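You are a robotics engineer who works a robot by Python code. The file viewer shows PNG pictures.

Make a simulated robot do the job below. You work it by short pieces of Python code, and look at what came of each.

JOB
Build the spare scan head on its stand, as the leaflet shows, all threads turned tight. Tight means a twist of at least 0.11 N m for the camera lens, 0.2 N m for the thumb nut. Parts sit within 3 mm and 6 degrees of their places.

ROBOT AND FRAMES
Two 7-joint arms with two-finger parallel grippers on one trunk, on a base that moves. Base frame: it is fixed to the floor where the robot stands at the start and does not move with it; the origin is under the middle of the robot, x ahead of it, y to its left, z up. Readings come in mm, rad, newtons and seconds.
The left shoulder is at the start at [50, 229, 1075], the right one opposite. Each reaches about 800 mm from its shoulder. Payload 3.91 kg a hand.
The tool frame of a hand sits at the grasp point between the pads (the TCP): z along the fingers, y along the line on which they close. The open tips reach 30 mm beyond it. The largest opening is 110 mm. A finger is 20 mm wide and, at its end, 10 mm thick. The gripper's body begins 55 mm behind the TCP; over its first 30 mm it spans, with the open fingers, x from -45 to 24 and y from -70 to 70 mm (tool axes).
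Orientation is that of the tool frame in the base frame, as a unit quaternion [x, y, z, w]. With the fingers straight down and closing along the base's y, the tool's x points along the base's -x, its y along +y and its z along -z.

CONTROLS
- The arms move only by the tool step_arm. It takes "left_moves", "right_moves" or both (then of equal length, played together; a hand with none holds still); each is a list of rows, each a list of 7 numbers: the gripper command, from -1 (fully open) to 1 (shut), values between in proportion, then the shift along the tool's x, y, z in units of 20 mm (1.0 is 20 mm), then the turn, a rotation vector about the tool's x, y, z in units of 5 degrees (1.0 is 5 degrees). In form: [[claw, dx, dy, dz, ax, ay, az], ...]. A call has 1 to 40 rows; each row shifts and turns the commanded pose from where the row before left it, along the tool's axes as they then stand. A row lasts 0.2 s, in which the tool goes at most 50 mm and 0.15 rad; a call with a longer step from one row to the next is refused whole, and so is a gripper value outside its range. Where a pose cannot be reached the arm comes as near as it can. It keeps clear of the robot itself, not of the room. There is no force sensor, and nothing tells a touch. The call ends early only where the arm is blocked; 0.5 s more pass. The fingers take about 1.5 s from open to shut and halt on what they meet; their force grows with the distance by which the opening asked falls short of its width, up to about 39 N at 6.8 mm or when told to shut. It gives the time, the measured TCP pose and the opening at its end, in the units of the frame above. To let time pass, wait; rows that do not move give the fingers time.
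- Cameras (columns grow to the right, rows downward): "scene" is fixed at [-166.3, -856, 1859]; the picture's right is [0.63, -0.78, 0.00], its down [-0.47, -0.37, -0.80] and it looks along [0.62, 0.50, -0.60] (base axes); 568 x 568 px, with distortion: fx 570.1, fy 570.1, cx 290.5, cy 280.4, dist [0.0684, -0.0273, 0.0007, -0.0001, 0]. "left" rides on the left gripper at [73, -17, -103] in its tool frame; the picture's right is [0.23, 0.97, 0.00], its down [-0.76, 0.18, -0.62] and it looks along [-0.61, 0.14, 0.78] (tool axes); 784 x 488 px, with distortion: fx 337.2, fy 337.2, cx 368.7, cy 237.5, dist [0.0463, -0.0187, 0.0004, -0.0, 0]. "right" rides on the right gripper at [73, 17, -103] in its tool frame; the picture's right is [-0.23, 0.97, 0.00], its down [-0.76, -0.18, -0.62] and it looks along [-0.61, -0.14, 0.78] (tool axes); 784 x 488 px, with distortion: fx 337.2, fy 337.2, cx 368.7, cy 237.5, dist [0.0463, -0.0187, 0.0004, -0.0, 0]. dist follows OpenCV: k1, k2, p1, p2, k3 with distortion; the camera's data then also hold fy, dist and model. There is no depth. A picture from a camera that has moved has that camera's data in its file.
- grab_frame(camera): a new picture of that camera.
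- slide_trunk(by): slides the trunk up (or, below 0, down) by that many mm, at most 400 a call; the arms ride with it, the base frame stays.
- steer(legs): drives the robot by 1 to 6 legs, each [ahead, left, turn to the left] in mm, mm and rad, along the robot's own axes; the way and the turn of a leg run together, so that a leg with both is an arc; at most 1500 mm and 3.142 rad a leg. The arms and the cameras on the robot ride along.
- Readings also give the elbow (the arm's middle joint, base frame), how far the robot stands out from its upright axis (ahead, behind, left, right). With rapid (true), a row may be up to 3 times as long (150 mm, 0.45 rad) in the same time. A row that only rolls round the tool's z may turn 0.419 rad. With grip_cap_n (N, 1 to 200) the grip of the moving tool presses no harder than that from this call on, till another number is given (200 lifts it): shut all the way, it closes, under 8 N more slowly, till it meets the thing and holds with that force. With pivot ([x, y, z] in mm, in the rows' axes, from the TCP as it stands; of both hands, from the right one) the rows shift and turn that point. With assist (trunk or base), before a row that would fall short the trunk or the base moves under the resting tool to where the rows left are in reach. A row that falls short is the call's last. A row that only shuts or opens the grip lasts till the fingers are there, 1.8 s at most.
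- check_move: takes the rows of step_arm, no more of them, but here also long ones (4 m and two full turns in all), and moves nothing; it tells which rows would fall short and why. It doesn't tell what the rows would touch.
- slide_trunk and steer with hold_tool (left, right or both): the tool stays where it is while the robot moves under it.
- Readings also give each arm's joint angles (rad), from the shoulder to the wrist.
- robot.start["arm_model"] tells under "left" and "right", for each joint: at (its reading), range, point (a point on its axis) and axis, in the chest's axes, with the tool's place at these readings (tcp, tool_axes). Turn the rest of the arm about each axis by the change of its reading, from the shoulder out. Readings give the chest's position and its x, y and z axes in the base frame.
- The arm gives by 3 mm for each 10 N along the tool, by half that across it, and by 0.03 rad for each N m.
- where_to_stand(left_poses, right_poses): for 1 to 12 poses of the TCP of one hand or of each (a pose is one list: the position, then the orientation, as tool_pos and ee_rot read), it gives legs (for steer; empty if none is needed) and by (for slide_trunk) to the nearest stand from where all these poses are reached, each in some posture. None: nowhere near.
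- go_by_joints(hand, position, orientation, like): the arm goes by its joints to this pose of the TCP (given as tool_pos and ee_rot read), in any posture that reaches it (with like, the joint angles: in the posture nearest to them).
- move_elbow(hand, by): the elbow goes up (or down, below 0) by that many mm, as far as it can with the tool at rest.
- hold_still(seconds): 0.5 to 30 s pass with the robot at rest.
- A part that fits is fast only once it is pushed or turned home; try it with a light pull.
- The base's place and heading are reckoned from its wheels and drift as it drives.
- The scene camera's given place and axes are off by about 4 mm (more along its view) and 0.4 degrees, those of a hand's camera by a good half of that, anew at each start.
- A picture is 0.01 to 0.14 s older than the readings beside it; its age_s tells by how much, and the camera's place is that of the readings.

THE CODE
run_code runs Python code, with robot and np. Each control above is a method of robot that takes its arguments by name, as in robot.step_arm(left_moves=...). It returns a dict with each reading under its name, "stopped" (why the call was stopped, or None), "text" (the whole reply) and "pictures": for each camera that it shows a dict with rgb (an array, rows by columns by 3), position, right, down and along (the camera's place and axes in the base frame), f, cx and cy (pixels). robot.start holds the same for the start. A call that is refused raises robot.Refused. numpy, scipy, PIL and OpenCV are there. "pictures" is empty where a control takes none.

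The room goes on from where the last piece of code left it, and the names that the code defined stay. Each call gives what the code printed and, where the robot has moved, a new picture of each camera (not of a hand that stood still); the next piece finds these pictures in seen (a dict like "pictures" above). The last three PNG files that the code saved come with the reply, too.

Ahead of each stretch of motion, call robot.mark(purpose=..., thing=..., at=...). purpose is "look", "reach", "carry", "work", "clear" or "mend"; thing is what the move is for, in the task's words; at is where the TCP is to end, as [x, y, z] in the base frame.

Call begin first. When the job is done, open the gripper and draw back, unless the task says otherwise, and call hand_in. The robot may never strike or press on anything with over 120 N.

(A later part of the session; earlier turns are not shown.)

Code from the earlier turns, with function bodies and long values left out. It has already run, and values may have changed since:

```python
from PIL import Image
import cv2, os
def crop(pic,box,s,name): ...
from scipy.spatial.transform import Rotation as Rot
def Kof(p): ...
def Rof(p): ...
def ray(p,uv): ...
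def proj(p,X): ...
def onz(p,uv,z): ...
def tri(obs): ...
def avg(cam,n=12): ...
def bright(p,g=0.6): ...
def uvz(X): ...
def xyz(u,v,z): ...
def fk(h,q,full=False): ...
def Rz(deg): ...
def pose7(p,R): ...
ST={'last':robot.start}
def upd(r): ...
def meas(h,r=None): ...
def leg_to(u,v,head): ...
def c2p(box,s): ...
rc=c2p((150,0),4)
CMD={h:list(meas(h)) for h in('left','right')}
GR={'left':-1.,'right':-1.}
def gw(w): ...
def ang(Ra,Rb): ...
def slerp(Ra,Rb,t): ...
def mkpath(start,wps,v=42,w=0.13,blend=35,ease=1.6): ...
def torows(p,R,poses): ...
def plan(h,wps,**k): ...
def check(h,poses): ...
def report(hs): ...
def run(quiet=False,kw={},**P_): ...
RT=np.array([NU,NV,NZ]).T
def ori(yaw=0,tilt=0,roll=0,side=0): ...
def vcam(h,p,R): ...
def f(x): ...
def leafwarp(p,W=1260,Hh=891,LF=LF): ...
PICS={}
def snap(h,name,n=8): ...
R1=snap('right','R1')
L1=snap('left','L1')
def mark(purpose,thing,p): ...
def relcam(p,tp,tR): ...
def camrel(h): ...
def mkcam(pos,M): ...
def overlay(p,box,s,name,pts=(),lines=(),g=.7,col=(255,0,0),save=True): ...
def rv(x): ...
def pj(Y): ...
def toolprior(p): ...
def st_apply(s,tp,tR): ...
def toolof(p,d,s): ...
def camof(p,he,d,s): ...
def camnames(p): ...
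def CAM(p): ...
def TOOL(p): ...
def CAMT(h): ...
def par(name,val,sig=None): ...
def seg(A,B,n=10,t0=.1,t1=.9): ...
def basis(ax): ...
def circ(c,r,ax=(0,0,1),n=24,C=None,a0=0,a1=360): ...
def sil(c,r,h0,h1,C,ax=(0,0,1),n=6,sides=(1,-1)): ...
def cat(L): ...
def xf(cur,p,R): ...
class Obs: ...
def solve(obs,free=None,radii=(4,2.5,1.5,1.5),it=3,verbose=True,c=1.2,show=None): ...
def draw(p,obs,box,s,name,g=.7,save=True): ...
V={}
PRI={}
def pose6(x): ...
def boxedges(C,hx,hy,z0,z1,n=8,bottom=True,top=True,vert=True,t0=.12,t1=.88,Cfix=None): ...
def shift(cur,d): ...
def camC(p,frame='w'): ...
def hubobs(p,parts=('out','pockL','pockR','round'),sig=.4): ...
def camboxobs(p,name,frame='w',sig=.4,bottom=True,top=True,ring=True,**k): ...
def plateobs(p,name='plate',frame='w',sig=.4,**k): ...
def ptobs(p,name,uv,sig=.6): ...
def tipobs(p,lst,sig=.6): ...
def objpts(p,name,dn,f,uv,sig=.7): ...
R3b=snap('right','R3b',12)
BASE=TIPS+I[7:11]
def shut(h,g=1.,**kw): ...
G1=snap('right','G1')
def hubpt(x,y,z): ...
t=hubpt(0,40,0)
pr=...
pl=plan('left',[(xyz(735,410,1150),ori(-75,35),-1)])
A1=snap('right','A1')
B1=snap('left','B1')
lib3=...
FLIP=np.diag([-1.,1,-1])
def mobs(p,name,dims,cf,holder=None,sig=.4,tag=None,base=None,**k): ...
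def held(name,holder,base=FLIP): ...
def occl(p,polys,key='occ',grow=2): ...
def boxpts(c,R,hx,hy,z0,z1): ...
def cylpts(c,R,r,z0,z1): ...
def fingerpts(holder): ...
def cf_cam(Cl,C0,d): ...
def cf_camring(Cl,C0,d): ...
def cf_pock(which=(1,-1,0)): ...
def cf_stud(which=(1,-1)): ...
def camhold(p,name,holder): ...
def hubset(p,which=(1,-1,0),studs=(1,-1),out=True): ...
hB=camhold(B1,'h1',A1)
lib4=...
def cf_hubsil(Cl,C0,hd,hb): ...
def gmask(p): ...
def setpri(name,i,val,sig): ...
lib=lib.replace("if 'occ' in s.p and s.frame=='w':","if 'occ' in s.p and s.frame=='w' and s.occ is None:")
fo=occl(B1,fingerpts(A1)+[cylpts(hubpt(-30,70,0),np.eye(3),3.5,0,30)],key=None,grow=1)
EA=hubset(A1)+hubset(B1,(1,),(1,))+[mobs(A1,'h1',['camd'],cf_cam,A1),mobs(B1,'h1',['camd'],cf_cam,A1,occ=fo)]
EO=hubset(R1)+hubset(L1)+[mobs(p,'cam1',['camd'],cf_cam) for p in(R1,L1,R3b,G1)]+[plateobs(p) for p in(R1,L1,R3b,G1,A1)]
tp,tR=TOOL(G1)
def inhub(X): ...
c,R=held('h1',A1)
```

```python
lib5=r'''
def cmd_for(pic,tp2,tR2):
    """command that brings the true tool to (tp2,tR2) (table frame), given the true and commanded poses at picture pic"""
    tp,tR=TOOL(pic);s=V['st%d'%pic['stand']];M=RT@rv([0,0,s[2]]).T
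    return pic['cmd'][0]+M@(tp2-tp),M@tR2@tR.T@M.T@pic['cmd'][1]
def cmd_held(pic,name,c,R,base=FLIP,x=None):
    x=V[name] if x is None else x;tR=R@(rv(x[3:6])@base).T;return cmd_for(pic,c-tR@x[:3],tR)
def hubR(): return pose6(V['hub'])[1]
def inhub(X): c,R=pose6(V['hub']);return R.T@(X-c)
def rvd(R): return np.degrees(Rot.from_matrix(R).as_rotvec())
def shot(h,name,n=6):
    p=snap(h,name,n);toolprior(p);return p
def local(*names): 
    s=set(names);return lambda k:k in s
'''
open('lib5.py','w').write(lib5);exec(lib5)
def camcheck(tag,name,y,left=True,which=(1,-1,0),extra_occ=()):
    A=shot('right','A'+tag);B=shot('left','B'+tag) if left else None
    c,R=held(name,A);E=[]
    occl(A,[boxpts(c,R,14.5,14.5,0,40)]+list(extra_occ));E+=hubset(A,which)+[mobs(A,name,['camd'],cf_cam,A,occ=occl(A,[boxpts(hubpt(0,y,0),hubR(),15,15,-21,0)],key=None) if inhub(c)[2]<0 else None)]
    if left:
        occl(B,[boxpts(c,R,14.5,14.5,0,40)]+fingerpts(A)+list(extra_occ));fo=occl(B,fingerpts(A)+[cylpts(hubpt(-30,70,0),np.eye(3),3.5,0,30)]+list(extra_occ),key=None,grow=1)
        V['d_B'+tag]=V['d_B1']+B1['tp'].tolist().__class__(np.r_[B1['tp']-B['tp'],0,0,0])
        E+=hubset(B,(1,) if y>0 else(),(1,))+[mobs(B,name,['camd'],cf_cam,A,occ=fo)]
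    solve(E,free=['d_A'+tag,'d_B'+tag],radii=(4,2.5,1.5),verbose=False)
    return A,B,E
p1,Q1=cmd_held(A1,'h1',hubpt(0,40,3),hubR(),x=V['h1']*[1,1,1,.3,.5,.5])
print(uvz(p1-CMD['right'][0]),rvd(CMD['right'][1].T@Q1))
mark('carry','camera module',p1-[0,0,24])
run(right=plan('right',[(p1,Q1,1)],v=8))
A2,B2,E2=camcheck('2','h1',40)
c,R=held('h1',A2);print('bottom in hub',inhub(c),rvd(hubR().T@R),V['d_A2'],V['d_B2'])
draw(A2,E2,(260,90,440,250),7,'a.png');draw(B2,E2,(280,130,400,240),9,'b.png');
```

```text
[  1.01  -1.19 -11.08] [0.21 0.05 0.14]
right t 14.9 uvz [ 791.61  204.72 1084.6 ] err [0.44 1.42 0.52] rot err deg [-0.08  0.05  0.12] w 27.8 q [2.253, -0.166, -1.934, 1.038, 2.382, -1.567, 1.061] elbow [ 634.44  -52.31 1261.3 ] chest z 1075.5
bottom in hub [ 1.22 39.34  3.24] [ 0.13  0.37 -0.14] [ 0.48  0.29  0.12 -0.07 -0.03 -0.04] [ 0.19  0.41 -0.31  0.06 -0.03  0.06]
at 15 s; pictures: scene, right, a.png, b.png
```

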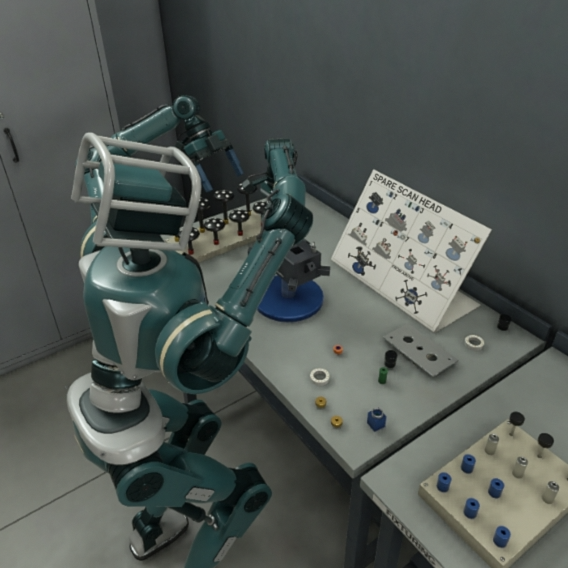

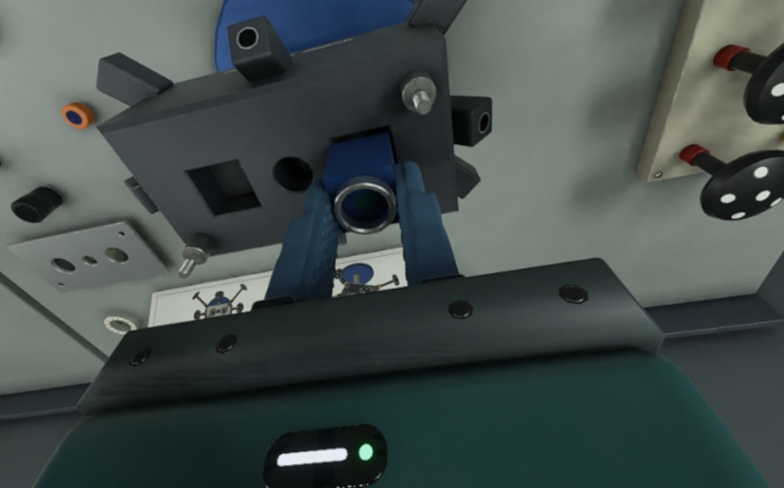

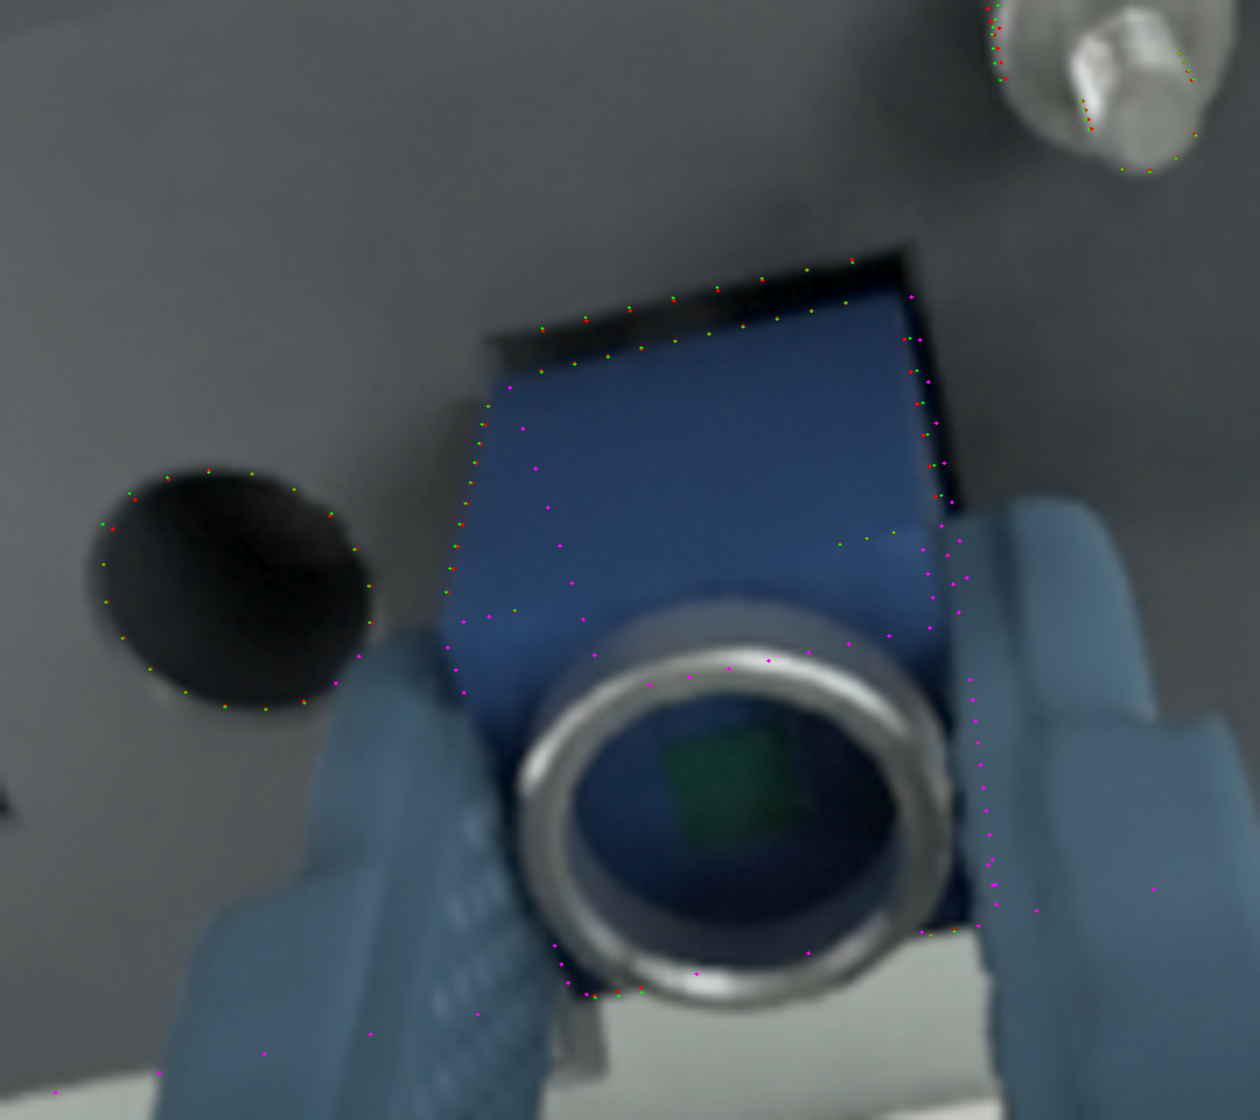

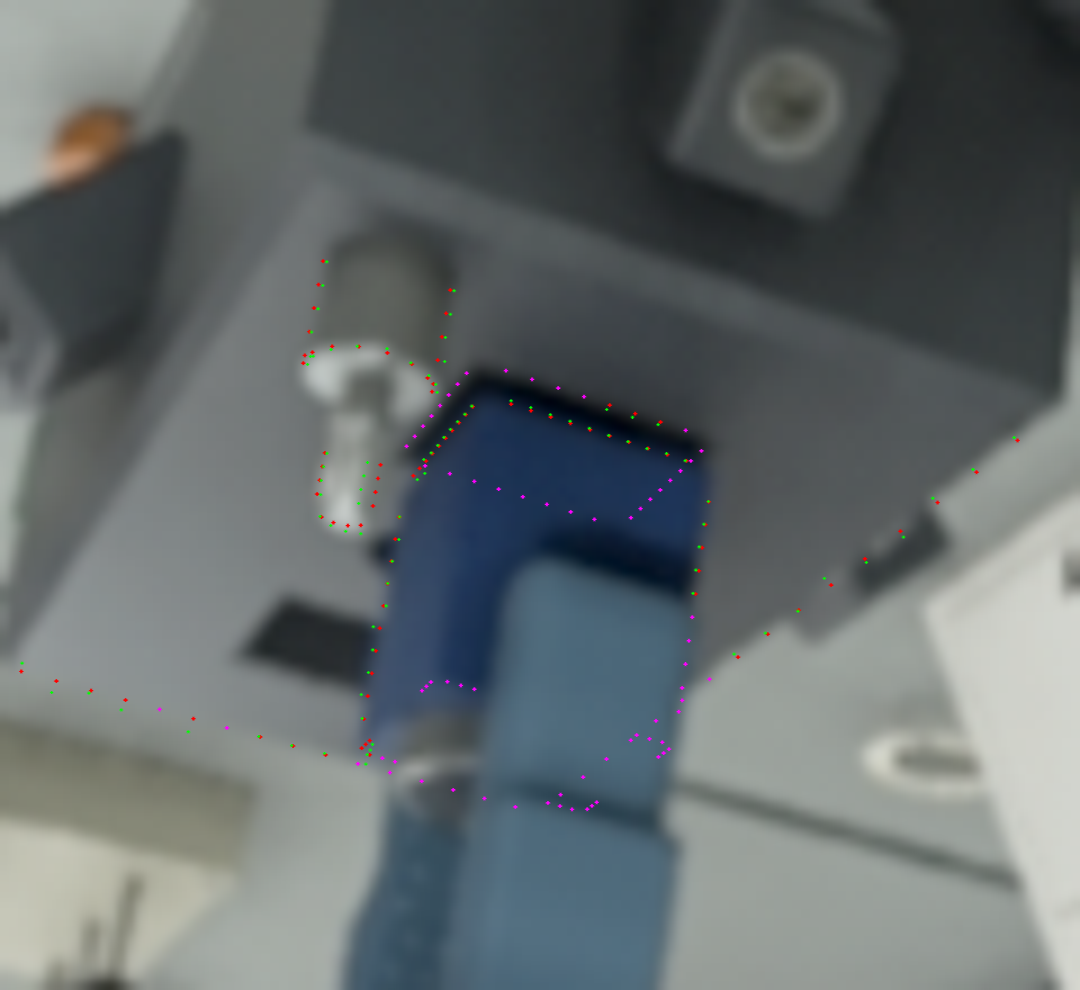

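```python
def errof(p):
    tp,tR=TOOL(p);s=V['st%d'%p['stand']];cp,cR=st_apply(s,uvz(p['cmd'][0]),RT.T@p['cmd'][1]);return tp-cp,rvd(tR@cR.T)
for p in (R3b,G1,A1,A2,B1,B2): print(p['name'],*errof(p))
print(A2['est'])
r=upd(robot.hold_still(seconds=0.5))
A3,B3,E3=camcheck('3','h1',40)
c,R=held('h1',A3);print('bottom in hub',inhub(c),rvd(hubR().T@R),*errof(A3));print(A3['est'],A3['q'],A2['q'])
```

```text
R3b [ 0.99 -0.06 -0.25] [-0.06 -0.29 -0.34]
G1 [ 0.28 -0.1  -0.1 ] [-0.11 -0.15 -0.  ]
A1 [-0.86  1.01 -0.29] [ 0.15 -0.21  0.08]
A2 [ 0.55  0.44 -0.05] [ 0.06 -0.03 -0.17]
B1 [ 1.33  1.13 -0.79] [ 0.36 -0.2  -0.02]
B2 [ 1.45  0.73 -0.67] [ 0.35 -0.2  -0.02]
[[ 791.61  204.72 1084.6 ]
 [ 791.03  203.64 1083.63]
 [ 791.2   201.9  1083.66]
 [ 791.17  203.3  1084.08]]
bottom in hub [ 0.7  39.42  3.02] [ 0.15  0.35 -0.13] [-0.    0.5  -0.27] [ 0.07 -0.06 -0.16]
[[ 791.48  204.79 1084.9 ]
 [ 790.51  203.72 1083.98]
 [ 791.11  202.05 1083.91]
 [ 791.17  203.3  1084.08]] [ 2.25 -0.17 -1.93  1.04  2.38 -1.57  1.06] [ 2.25 -0.17 -1.93  1.04  2.38 -1.57  1.06]
at 15 s; pictures: scene
```

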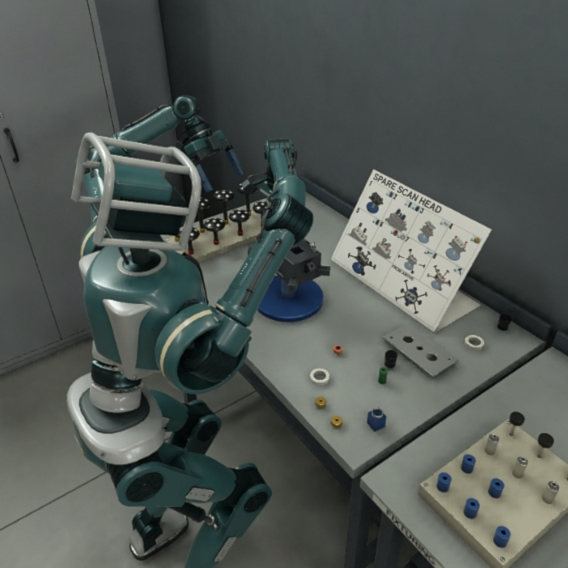

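```python
xh=V['h1']*[1,1,1,.3,.5,.5]
p1,Q1=cmd_held(A3,'h1',hubpt(0,40,1.2),hubR(),x=xh);Q1=CMD['right'][1]
p1=CMD['right'][0]+xyz(-.7,.6,-1.6)
run(right=[(p1,Q1,1),(p1+[0,0,-1],Q1,1),(p1+[0,0,-3.5],Q1,1),(p1+[0,0,-6.5],Q1,1)])
A4,B4,E4=camcheck('4','h1',40)
c,R=held('h1',A4);print('bottom in hub',inhub(c),rvd(hubR().T@R),*errof(A4))
draw(A4,E4,(260,90,440,250),6,'a.png');
```

```text
right t 16.5 uvz [ 790.35  203.64 1075.2 ] err [-0.12 -0.25 -0.78] rot err deg [-0.08  0.05  0.01] w 27.8 q [2.244, -0.161, -1.937, 1.061, 2.374, -1.546, 1.073] elbow [ 638.66  -54.04 1259.  ] chest z 1075.5
bottom in hub [ 0.07 39.97 -4.96] [ 0.16  0.32 -0.12] [ 0.03  0.44 -0.15] [ 0.08 -0.08 -0.15]
at 17 s; pictures: scene, right, a.png
```

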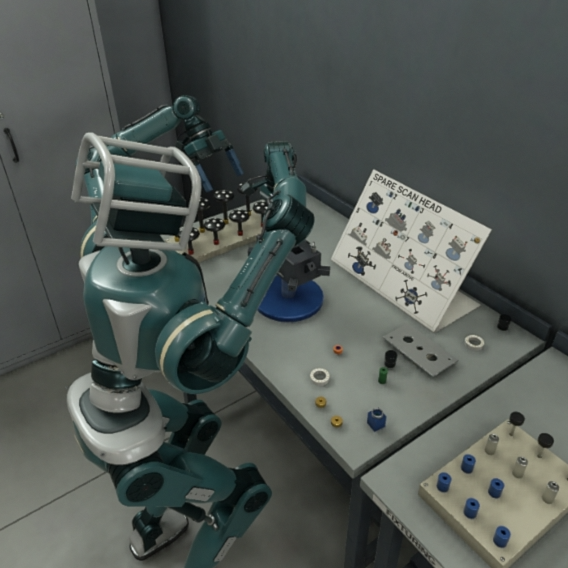

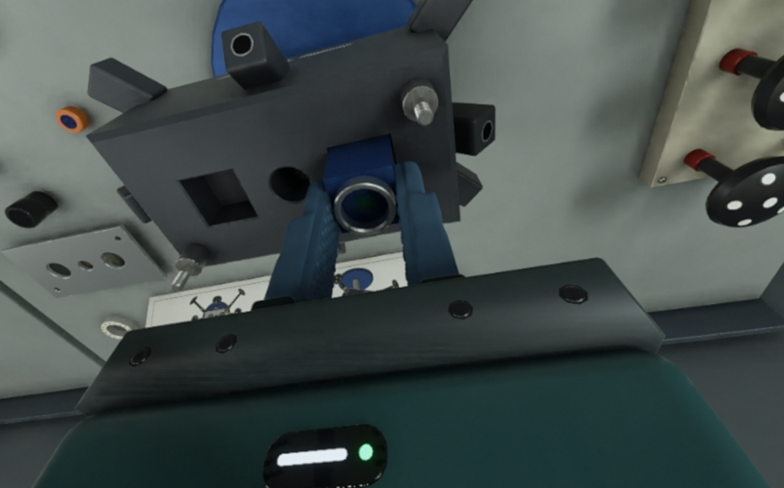

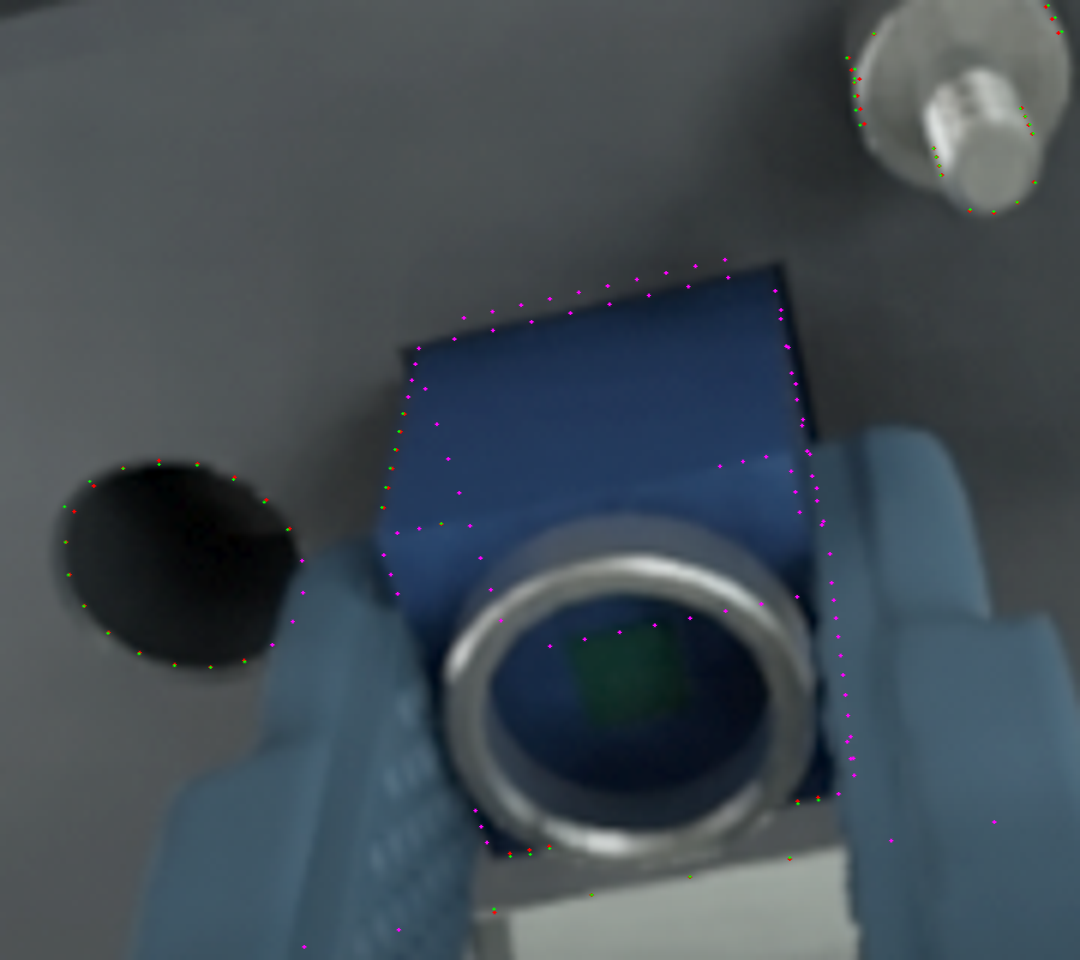

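```python
def down(h,d,v=6,g=None,**k):
    return run(**{h:plan(h,[(CMD[h][0]-[0,0,d],CMD[h][1],GR[h] if g is None else g)],v=v)},**k)
down('right',18,7)
A5,B5,E5=camcheck('5','h1',40)
c,R=held('h1',A5);print('bottom in hub',inhub(c),rvd(hubR().T@R),*errof(A5))
draw(A5,E5,(260,90,440,250),6,'a.png');
```

```text
right t 17.7 uvz [ 791.13  203.45 1060.5 ] err [ 0.66 -0.45  2.52] rot err deg [-0.34 -0.15  0.12] w 27.8 q [2.238, -0.155, -1.965, 1.101, 2.379, -1.497, 1.08] elbow [ 636.65  -56.89 1258.6 ] chest z 1075.7
bottom in hub [  0.41  40.09 -20.6 ] [ 0.27  0.25 -0.11] [0.3  0.47 2.22] [ 0.19 -0.15 -0.14]
at 18 s; pictures: scene, right, a.png
```

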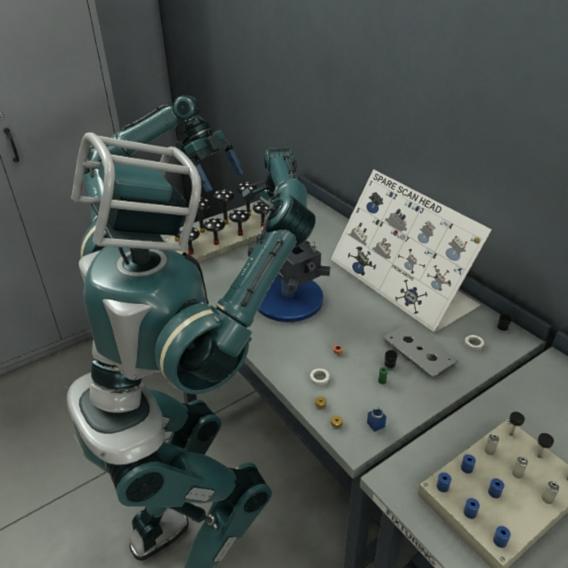

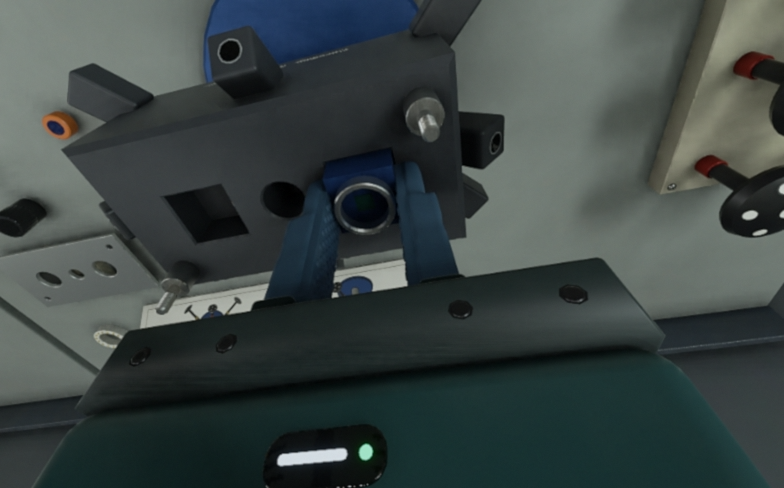

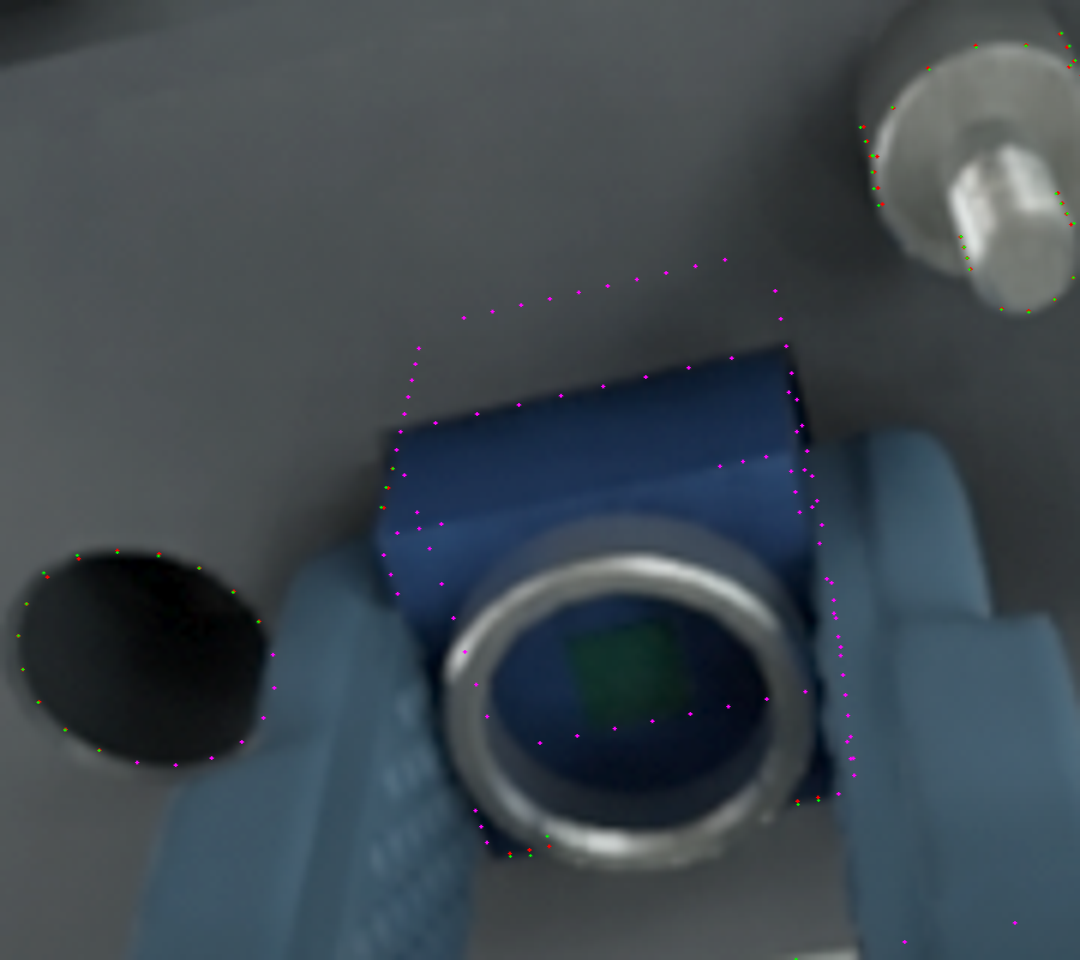

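```python
ZT=838.9;c1=CAM(R1)
PT={n:onz(c1,rc(*a[:2]),ZT+a[2]) for n,a in dict(nut1=(329,112,10),nut2=(155,140,10),ring1=(556,214,10),orange=(743,445,14),green=(436,593,40),cam2=(102,396,40),lens1=(552,684,36)).items()};print(PT)
par('cam2',[*PT['cam2'][:2],ZT,0,0,-7],[20,20,.3,.01,.01,10])
o=[mobs(R1,'cam2',['camd'],cf_cam)];solve(o,free=['cam2'],radii=(2.5,1.5))
c=V['cam2']
def grip(h,w,**kw):
    return shut(h,gw(w),**kw)
mark('clear','camera module',CMD['right'][0]+[0,0,45])
p0,Q0=CMD['right']
run(right=[(p0+[0,0,1.5],Q0,gw(42)),(p0+[0,0,2],Q0,gw(42))],quiet=True)
tg=(xyz(c[0],c[1],945),ori(c[5]),gw(48))
ps=plan('right',[(p0+[0,0,55],Q0,gw(42),25),(xyz(745,-30,1120),ori(-3),gw(48)),(xyz(c[0],c[1],1000),ori(c[5]),gw(48)),tg],blend=50)
print(check('right',ps));mark('reach','camera module',xyz(c[0],c[1],892))
run(right=ps)
R4=shot('right','R4');E4=[mobs(R4,'cam2',['camd'],cf_cam)]+o
solve(E4,free=['cam2','d_R4'],radii=(5,2.5,1.5));print(*errof(R4))
draw(R4,E4,(100,0,660,300),2.6,'a.png');
```

```text
{'nut1': array([ 627.28, -196.6 ,  848.9 ]), 'nut2': array([ 622.18, -261.14,  848.9 ]), 'ring1': array([ 674.08, -129.97,  848.9 ]), 'orange': array([767.9 , -85.24, 852.9 ]), 'green': array([ 790.89, -222.79,  878.9 ]), 'cam2': array([ 691.71, -312.07,  878.9 ]), 'lens1': array([ 842.37, -192.66,  874.9 ])}
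cam2 [ 691.82 -311.51  838.85   -0.     -0.     -6.2 ] +- [0.1  0.22 0.3  0.01 0.01 0.5 ]
R1/cam2 n64 0.29
every row is in reach
right t 22.6 uvz [ 690.65 -311.65  942.5 ] err [-1.17 -0.14 -2.5 ] rot err deg [ 0.07 -0.25 -0.13] w 47.8 q [2.421, 1.55, -2.225, 2.033, 1.67, -1.735, 0.59] elbow [ 419.13 -431.69 1082.4 ] chest z 1072.7
cam2 [ 691.81 -311.55  838.54   -0.      0.     -6.65] +- [0.1  0.2  0.26 0.01 0.01 0.19]
d_R4 [ 0.94 -0.42  1.2   0.09 -0.05  0.01] +- [0.18 0.22 0.34 0.07 0.07 0.08]
R4/cam2 n64 0.29; R1/cam2 n64 0.29
[-0.12 -1.16 -0.42] [ 0.01 -0.3   0.12]
at 23 s; pictures: scene, right, a.png
```

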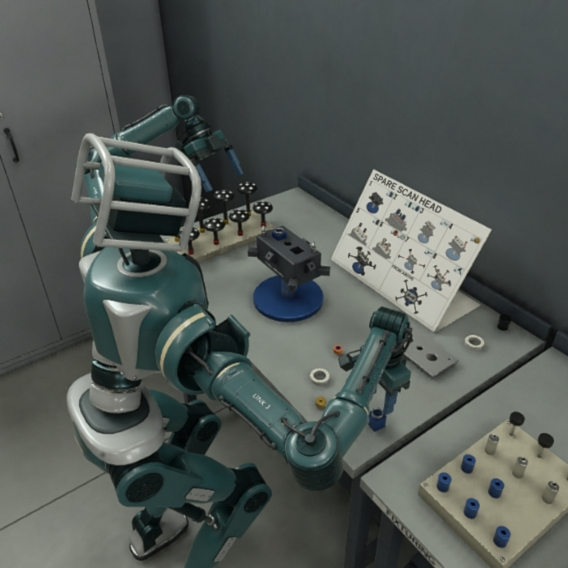

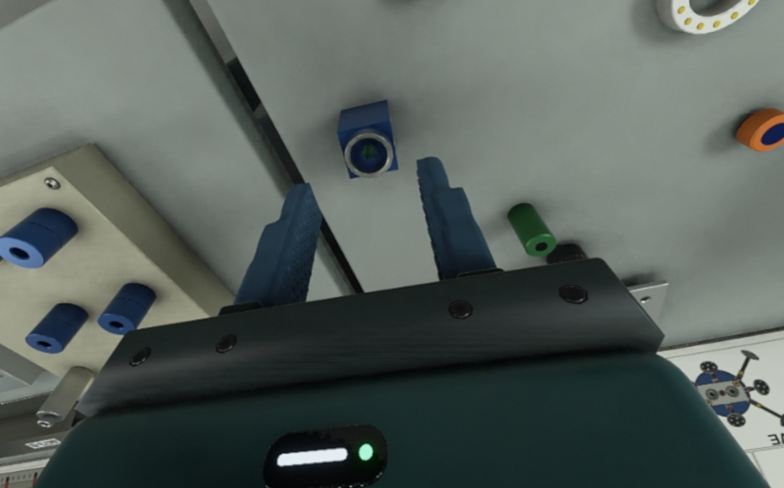

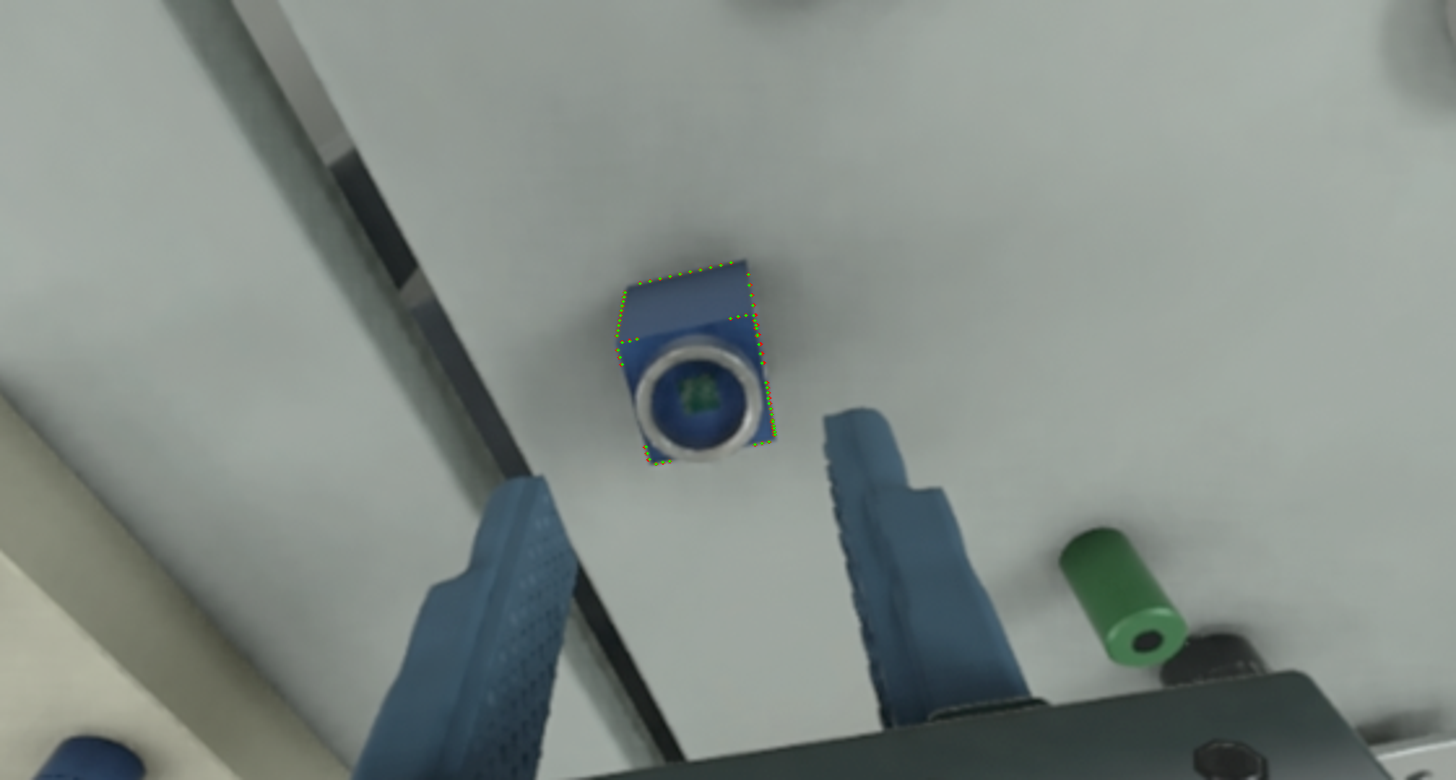

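```python
c=V['cam2'];tg=(xyz(c[0],c[1]+.3,892),ori(c[5]),gw(44))
run(right=plan('right',[tg],v=22))
G2=shot('right','G2');Eg=[mobs(G2,'cam2',['camd'],cf_cam)]
solve(Eg+E4,free=['cam2','d_R4','d_G2'],radii=(3,2,1.5),verbose=False)
tp,tR=TOOL(G2);x=tR.T@(V['cam2'][:3]-tp);print('in tool',x,rvd(tR.T@rv(V['cam2'][3:])@FLIP),*errof(G2))
assert np.abs(x[:2]).max()<2.5
shut('right')
par('h2',[x[0],0,x[2],0,0,0],[.4,.3,.5,.3,.4,.3])
def cmd_world(tp,tR,off=(0,0,0)):
    s=V['st%d'%ST.get('stand',1)];M=rv([0,0,s[2]]).T;c=np.array([790,160,0.])
    return RT@(M@(tp-np.array(off)-c-[s[0],s[1],0])+c),RT@M@tR
def tool_for(name,c,R,base=FLIP,x=None):
    x=V[name] if x is None else x;tR=R@(rv(x[3:6])@base).T;return c-tR@x[:3],tR
p1,Q1=cmd_world(*tool_for('h2',hubpt(0,-40,5),hubR()),off=(0.1,.45,-.2))
p0,Q0=CMD['right']
ps=plan('right',[(p0+[0,0,60],Q0,1,30),(xyz(720,-130,1110),ori(-3),1),(p1+[0,0,50],Q1,1),(p1,Q1,1,18)],blend=55);ps+=[ps[-1]]*2
mark('carry','camera module',p1-[0,0,26])
run(right=ps)
CAML=[boxpts(hubpt(0,40,0),hubR(),14.5,14.5,0,19)]
A6,B6,E6=camcheck('6','h2',-40,which=(-1,0),extra_occ=CAML)
solve(E6,free=['d_A6','d_B6','h2'],radii=(2,1.5))
c,R=held('h2',A6);print('bottom in hub',inhub(c),rvd(hubR().T@R),*errof(A6))
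draw(A6,E6,(240,40,620,280),4,'a.png');draw(B6,E6,(280,130,400,240),8,'b.png');
```

```text
right t 23.9 uvz [ 691.88 -312.34  890.5 ] err [ 0.07 -1.09 -1.5 ] rot err deg [-0.04 -0.22 -0.23] w 44.5 q [2.304, 1.569, -2.279, 2.053, 1.58, -1.59, 0.595] elbow [ 415.3  -430.99 1071.6 ] chest z 1072.7
in tool [ 0.64 -0.27 52.8 ] [-0.01  0.25  0.1 ] [ 0.48 -0.23 -0.85] [-0.04 -0.25  0.17]
width 28.0 t 24.7
right t 28.8 uvz [ 791.1   124.74 1085.2 ] err [ 0.5   1.14 -0.33] rot err deg [-0.21 -0.11  0.18] w 28.0 q [2.22, 0.117, -1.829, 1.316, 2.234, -1.588, 1.107] elbow [ 646.81 -137.53 1257.3 ] chest z 1072.4
d_A6 [ 0.52  0.51  0.18 -0.05 -0.07  0.11] +- [0.09 0.09 0.1  0.06 0.06 0.04]
d_B6 [-0.02  0.43 -0.23  0.   -0.04  0.08] +- [0.28 0.44 0.33 0.06 0.07 0.06]
h2 [ 1.1  -0.07 52.17 -0.33  0.03 -0.17] +- [0.11 0.08 0.21 0.22 0.28 0.23]
A6/pock n28 0.33; A6/sil n34 0.36; A6/stud n30 0.74; A6/h2 n31 0.35; B6/sil n23 0.49; B6/stud n25 0.44; B6/h2 n37 0.38
bottom in hub [  0.68 -39.64   5.38] [ 0.46 -0.11  0.06] [ 1.11  0.78 -0.44] [ 0.13 -0.14 -0.11]
at 29 s; pictures: scene, right, a.png, b.png
```

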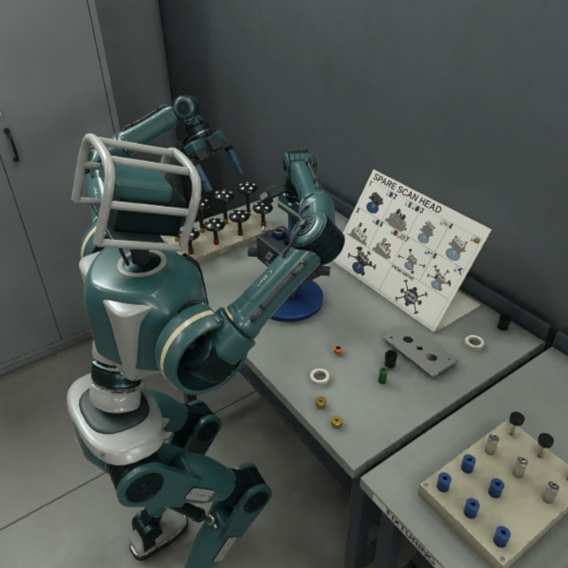

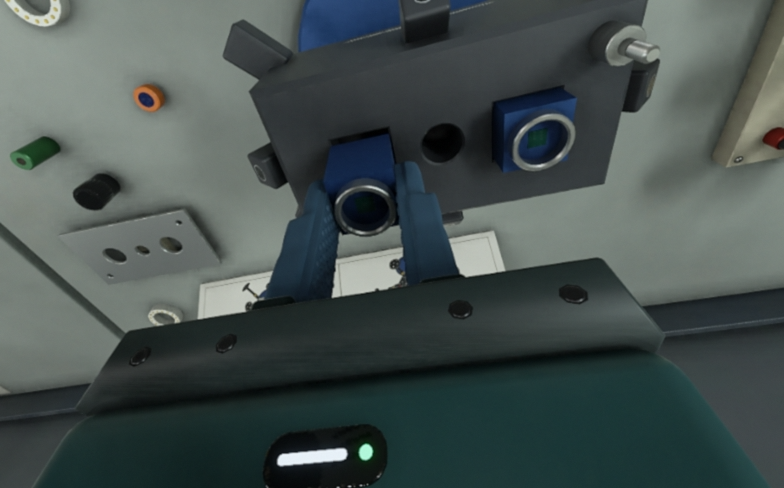

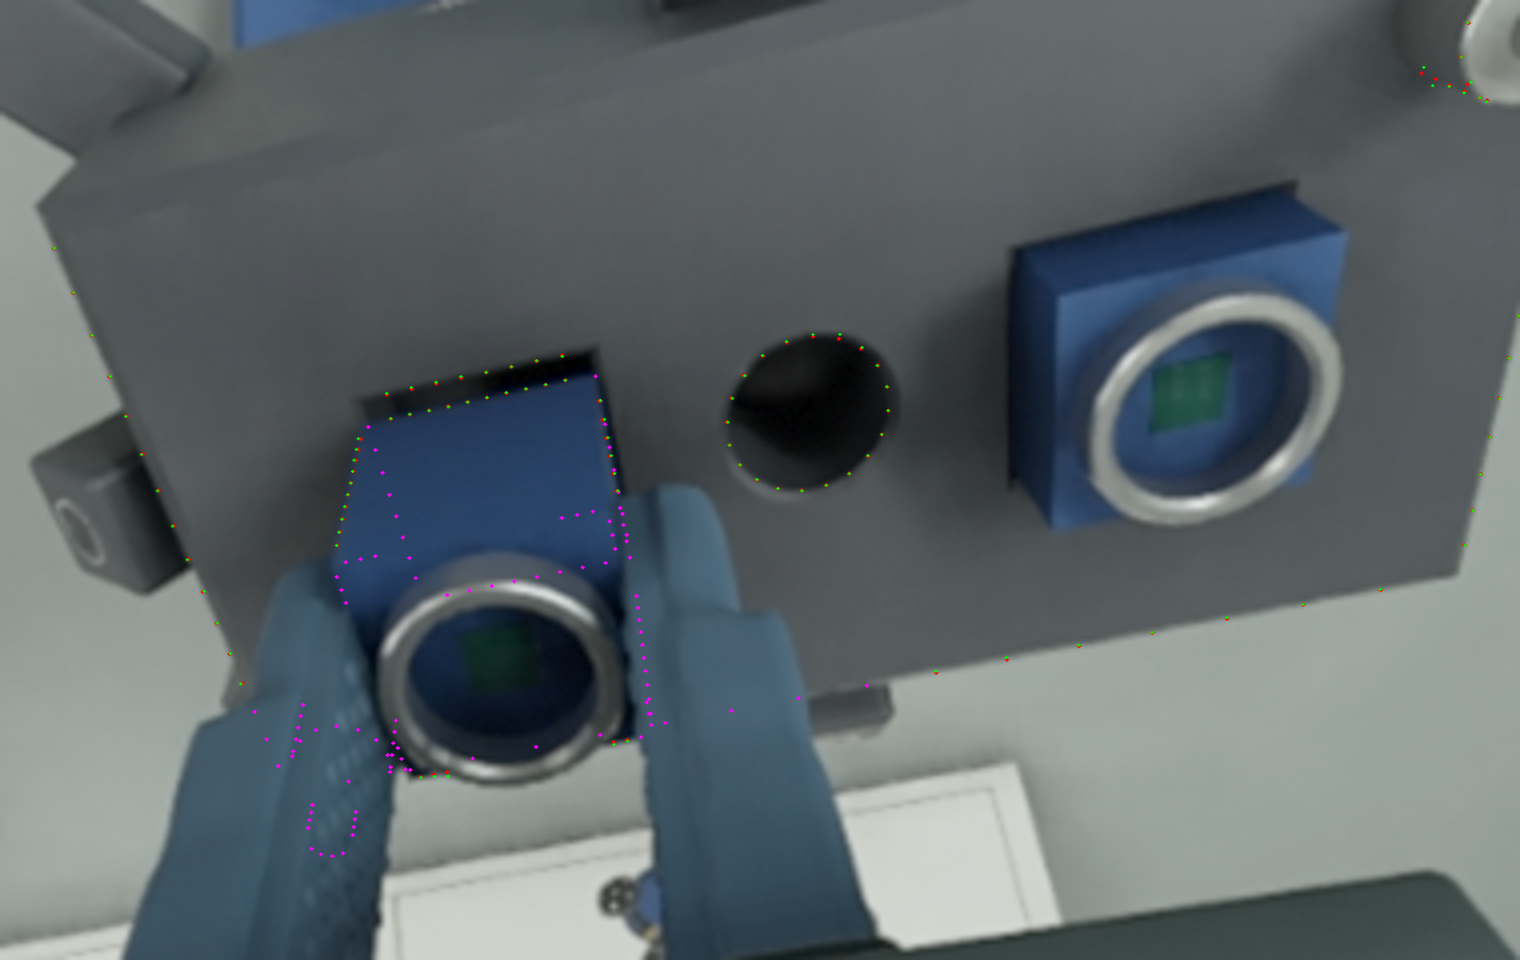

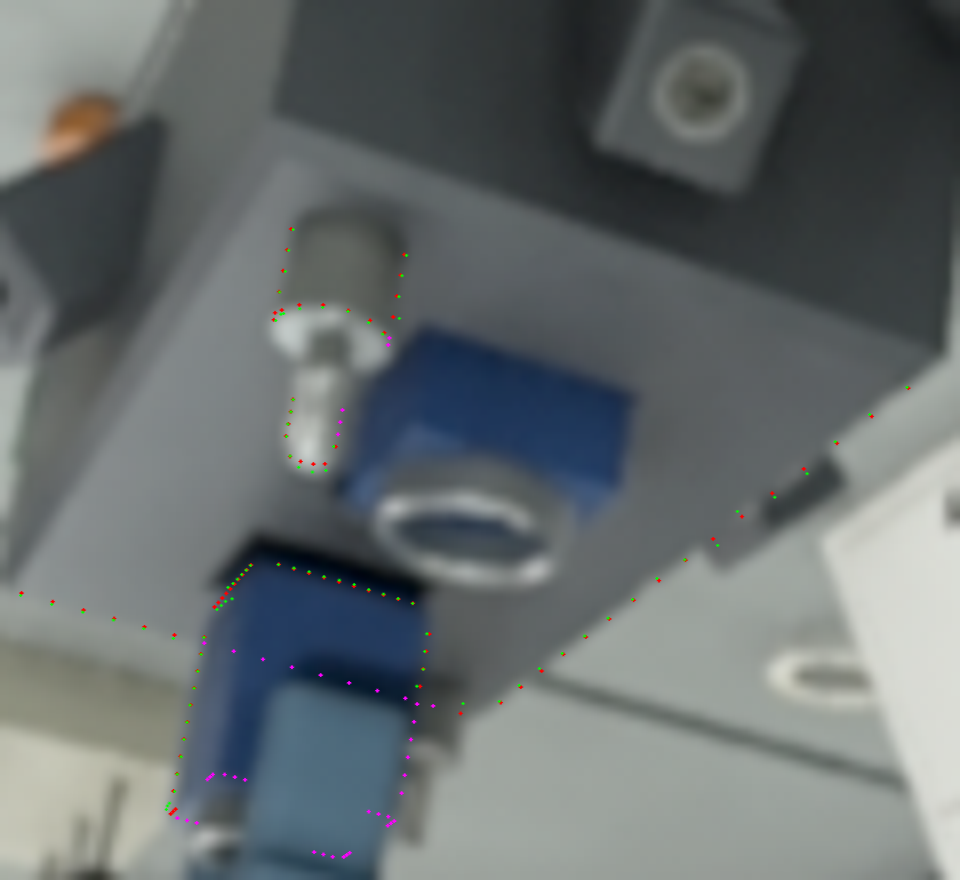

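```python
p0,Q0=CMD['right'];p1=p0+xyz(-.5,-.3,-3.4)
run(right=[(p0+xyz(-.4,-.25,-1.7),Q0,1),(p1,Q0,1),(p1+[0,0,-1.7],Q0,1),(p1+[0,0,-4],Q0,1),(p1+[0,0,-7],Q0,1)])
A7,B7,E7=camcheck('7','h2',-40,which=(-1,0),extra_occ=CAML,left=False)
c,R=held('h2',A7);b=inhub(c);print('bottom in hub',b,rvd(hubR().T@R),*errof(A7))
if b[2]<-3.5:
    down('right',b[2]+22.8,7)
    A8,B8,E8=camcheck('8','h2',-40,which=(-1,0),extra_occ=CAML,left=False)
    c,R=held('h2',A8);b=inhub(c);print('bottom in hub',b,rvd(hubR().T@R),*errof(A8))
```

```text
right t 30.1 uvz [ 791.25  124.57 1075.2 ] err [1.15 1.28 0.07] rot err deg [-0.21 -0.11  0.18] w 28.0 q [2.208, 0.126, -1.834, 1.346, 2.222, -1.564, 1.119] elbow [ 647.94 -142.3  1252.2 ] chest z 1072.3
bottom in hub [ -0.05 -40.24  -4.08] [ 0.51 -0.17  0.11] [0.83 0.42 0.5 ] [ 0.18 -0.2  -0.06]
right t 31.3 uvz [ 791.67  123.44 1061.4 ] err [1.57 0.15 5.  ] rot err deg [-0.13 -0.35  0.31] w 28.0 q [2.185, 0.134, -1.841, 1.379, 2.199, -1.532, 1.134] elbow [ 651.78 -144.55 1247.4 ] chest z 1072.6
bottom in hub [  0.06 -40.15 -19.62] [ 0.53 -0.36  0.09] [0.76 0.5  3.68] [ 0.2  -0.38 -0.09]
at 31 s; pictures: scene, right
```

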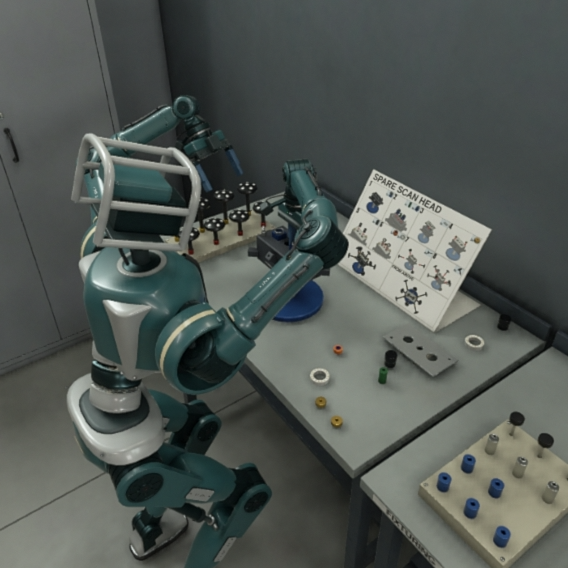

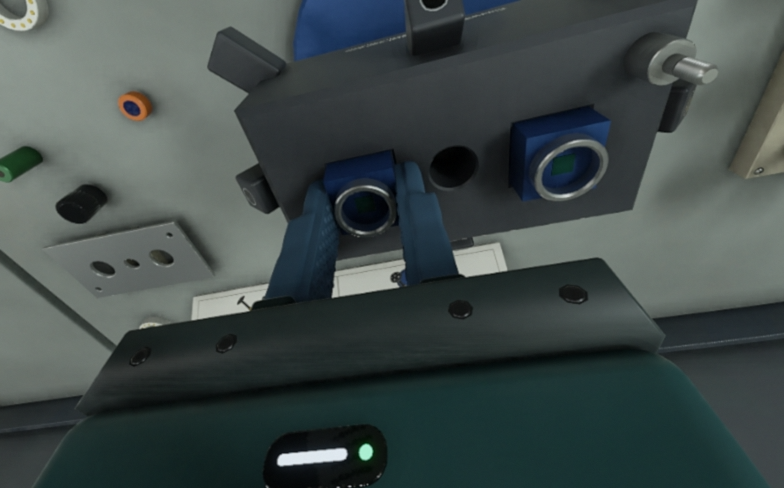

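```python
lib6=r'''
def cf_cyl(top=True,bottom=True,sides=True,a=(0,360)):
    def cf(Cl,C0,d):
        L=[]
        if top: L.append(circ((0,0,d[1]),d[0]/2,n=20,C=Cl,a0=a[0],a1=a[1]))
        if bottom: L.append(circ((0,0,0),d[0]/2,n=10,C=Cl,a0=-70,a1=70))
        if sides: L.append(sil((0,0,0),d[0]/2,d[1]*.12,d[1]*.88,Cl,n=7))
        return cat(L)
    return cf
def tiles(ims,name,cols=3):
    h=max(i.shape[0] for i in ims);w=max(i.shape[1] for i in ims);n=len(ims);rows=(n+cols-1)//cols;cols=min(cols,n)
    M=np.zeros((rows*h,cols*w,3),np.uint8)
    for k,i in enumerate(ims): M[(k//cols)*h:(k//cols)*h+i.shape[0],(k%cols)*w:(k%cols)*w+i.shape[1]]=i
    Image.fromarray(M).save(name)
def around(p,X,E=(),half=32,size=480,g=.6,flip=False):
    uv=proj(CAM(p),X)[0].round().astype(int);box=(uv[0]-half,uv[1]-half,uv[0]+half,uv[1]+half)
    im=draw(p,E,box,size/(2*half),'',g=g,save=False);return np.ascontiguousarray(im[::-1,::-1]) if flip else im
def ontable(name,u,v,yaw=0,z=None,sz=.3,syaw=1e-5): par(name,[u,v,ZT if z is None else z,0,0,yaw],[20,20,sz,1e-5,1e-5,syaw])
'''
open('lib6.py','w').write(lib6);exec(lib6)
ontable('laser',*PT['green'][:2]);par('laserd',[19,40],[3,8])
EL=[mobs(p,'laser',['laserd'],cf_cyl()) for p in(R1,R4,G2,A6,A7)]
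solve(EL,free=['laser','laserd'],radii=(4,2.5,1.5))
tiles([around(p,V['laser'][:3]+[0,0,20],EL,40) for p in(R1,R4,G2,A6,A7)]+[around(G2,PT['orange'],EL,40)],'a.png')
tiles([around(p,PT['lens1']-[0,0,18],(),65,g=.45,flip=True) for p in(R3b,G1,A8)]+[around(p,PT['orange'],(),45,g=.7,flip=True) for p in(R4,G1,A8)],'b.png')
```

```text
laser [ 792.08 -224.03  838.45    0.      0.      0.  ] +- [0.05 0.05 0.1  0.   0.   0.  ]
laserd [19.35 37.71] +- [0.07 0.13]
R1/laser n44 0.33; R4/laser n44 0.45; G2/laser n10 0.26; A6/laser n44 0.47; A7/laser n41 0.49
at 31 s; pictures: a.png, b.png
```

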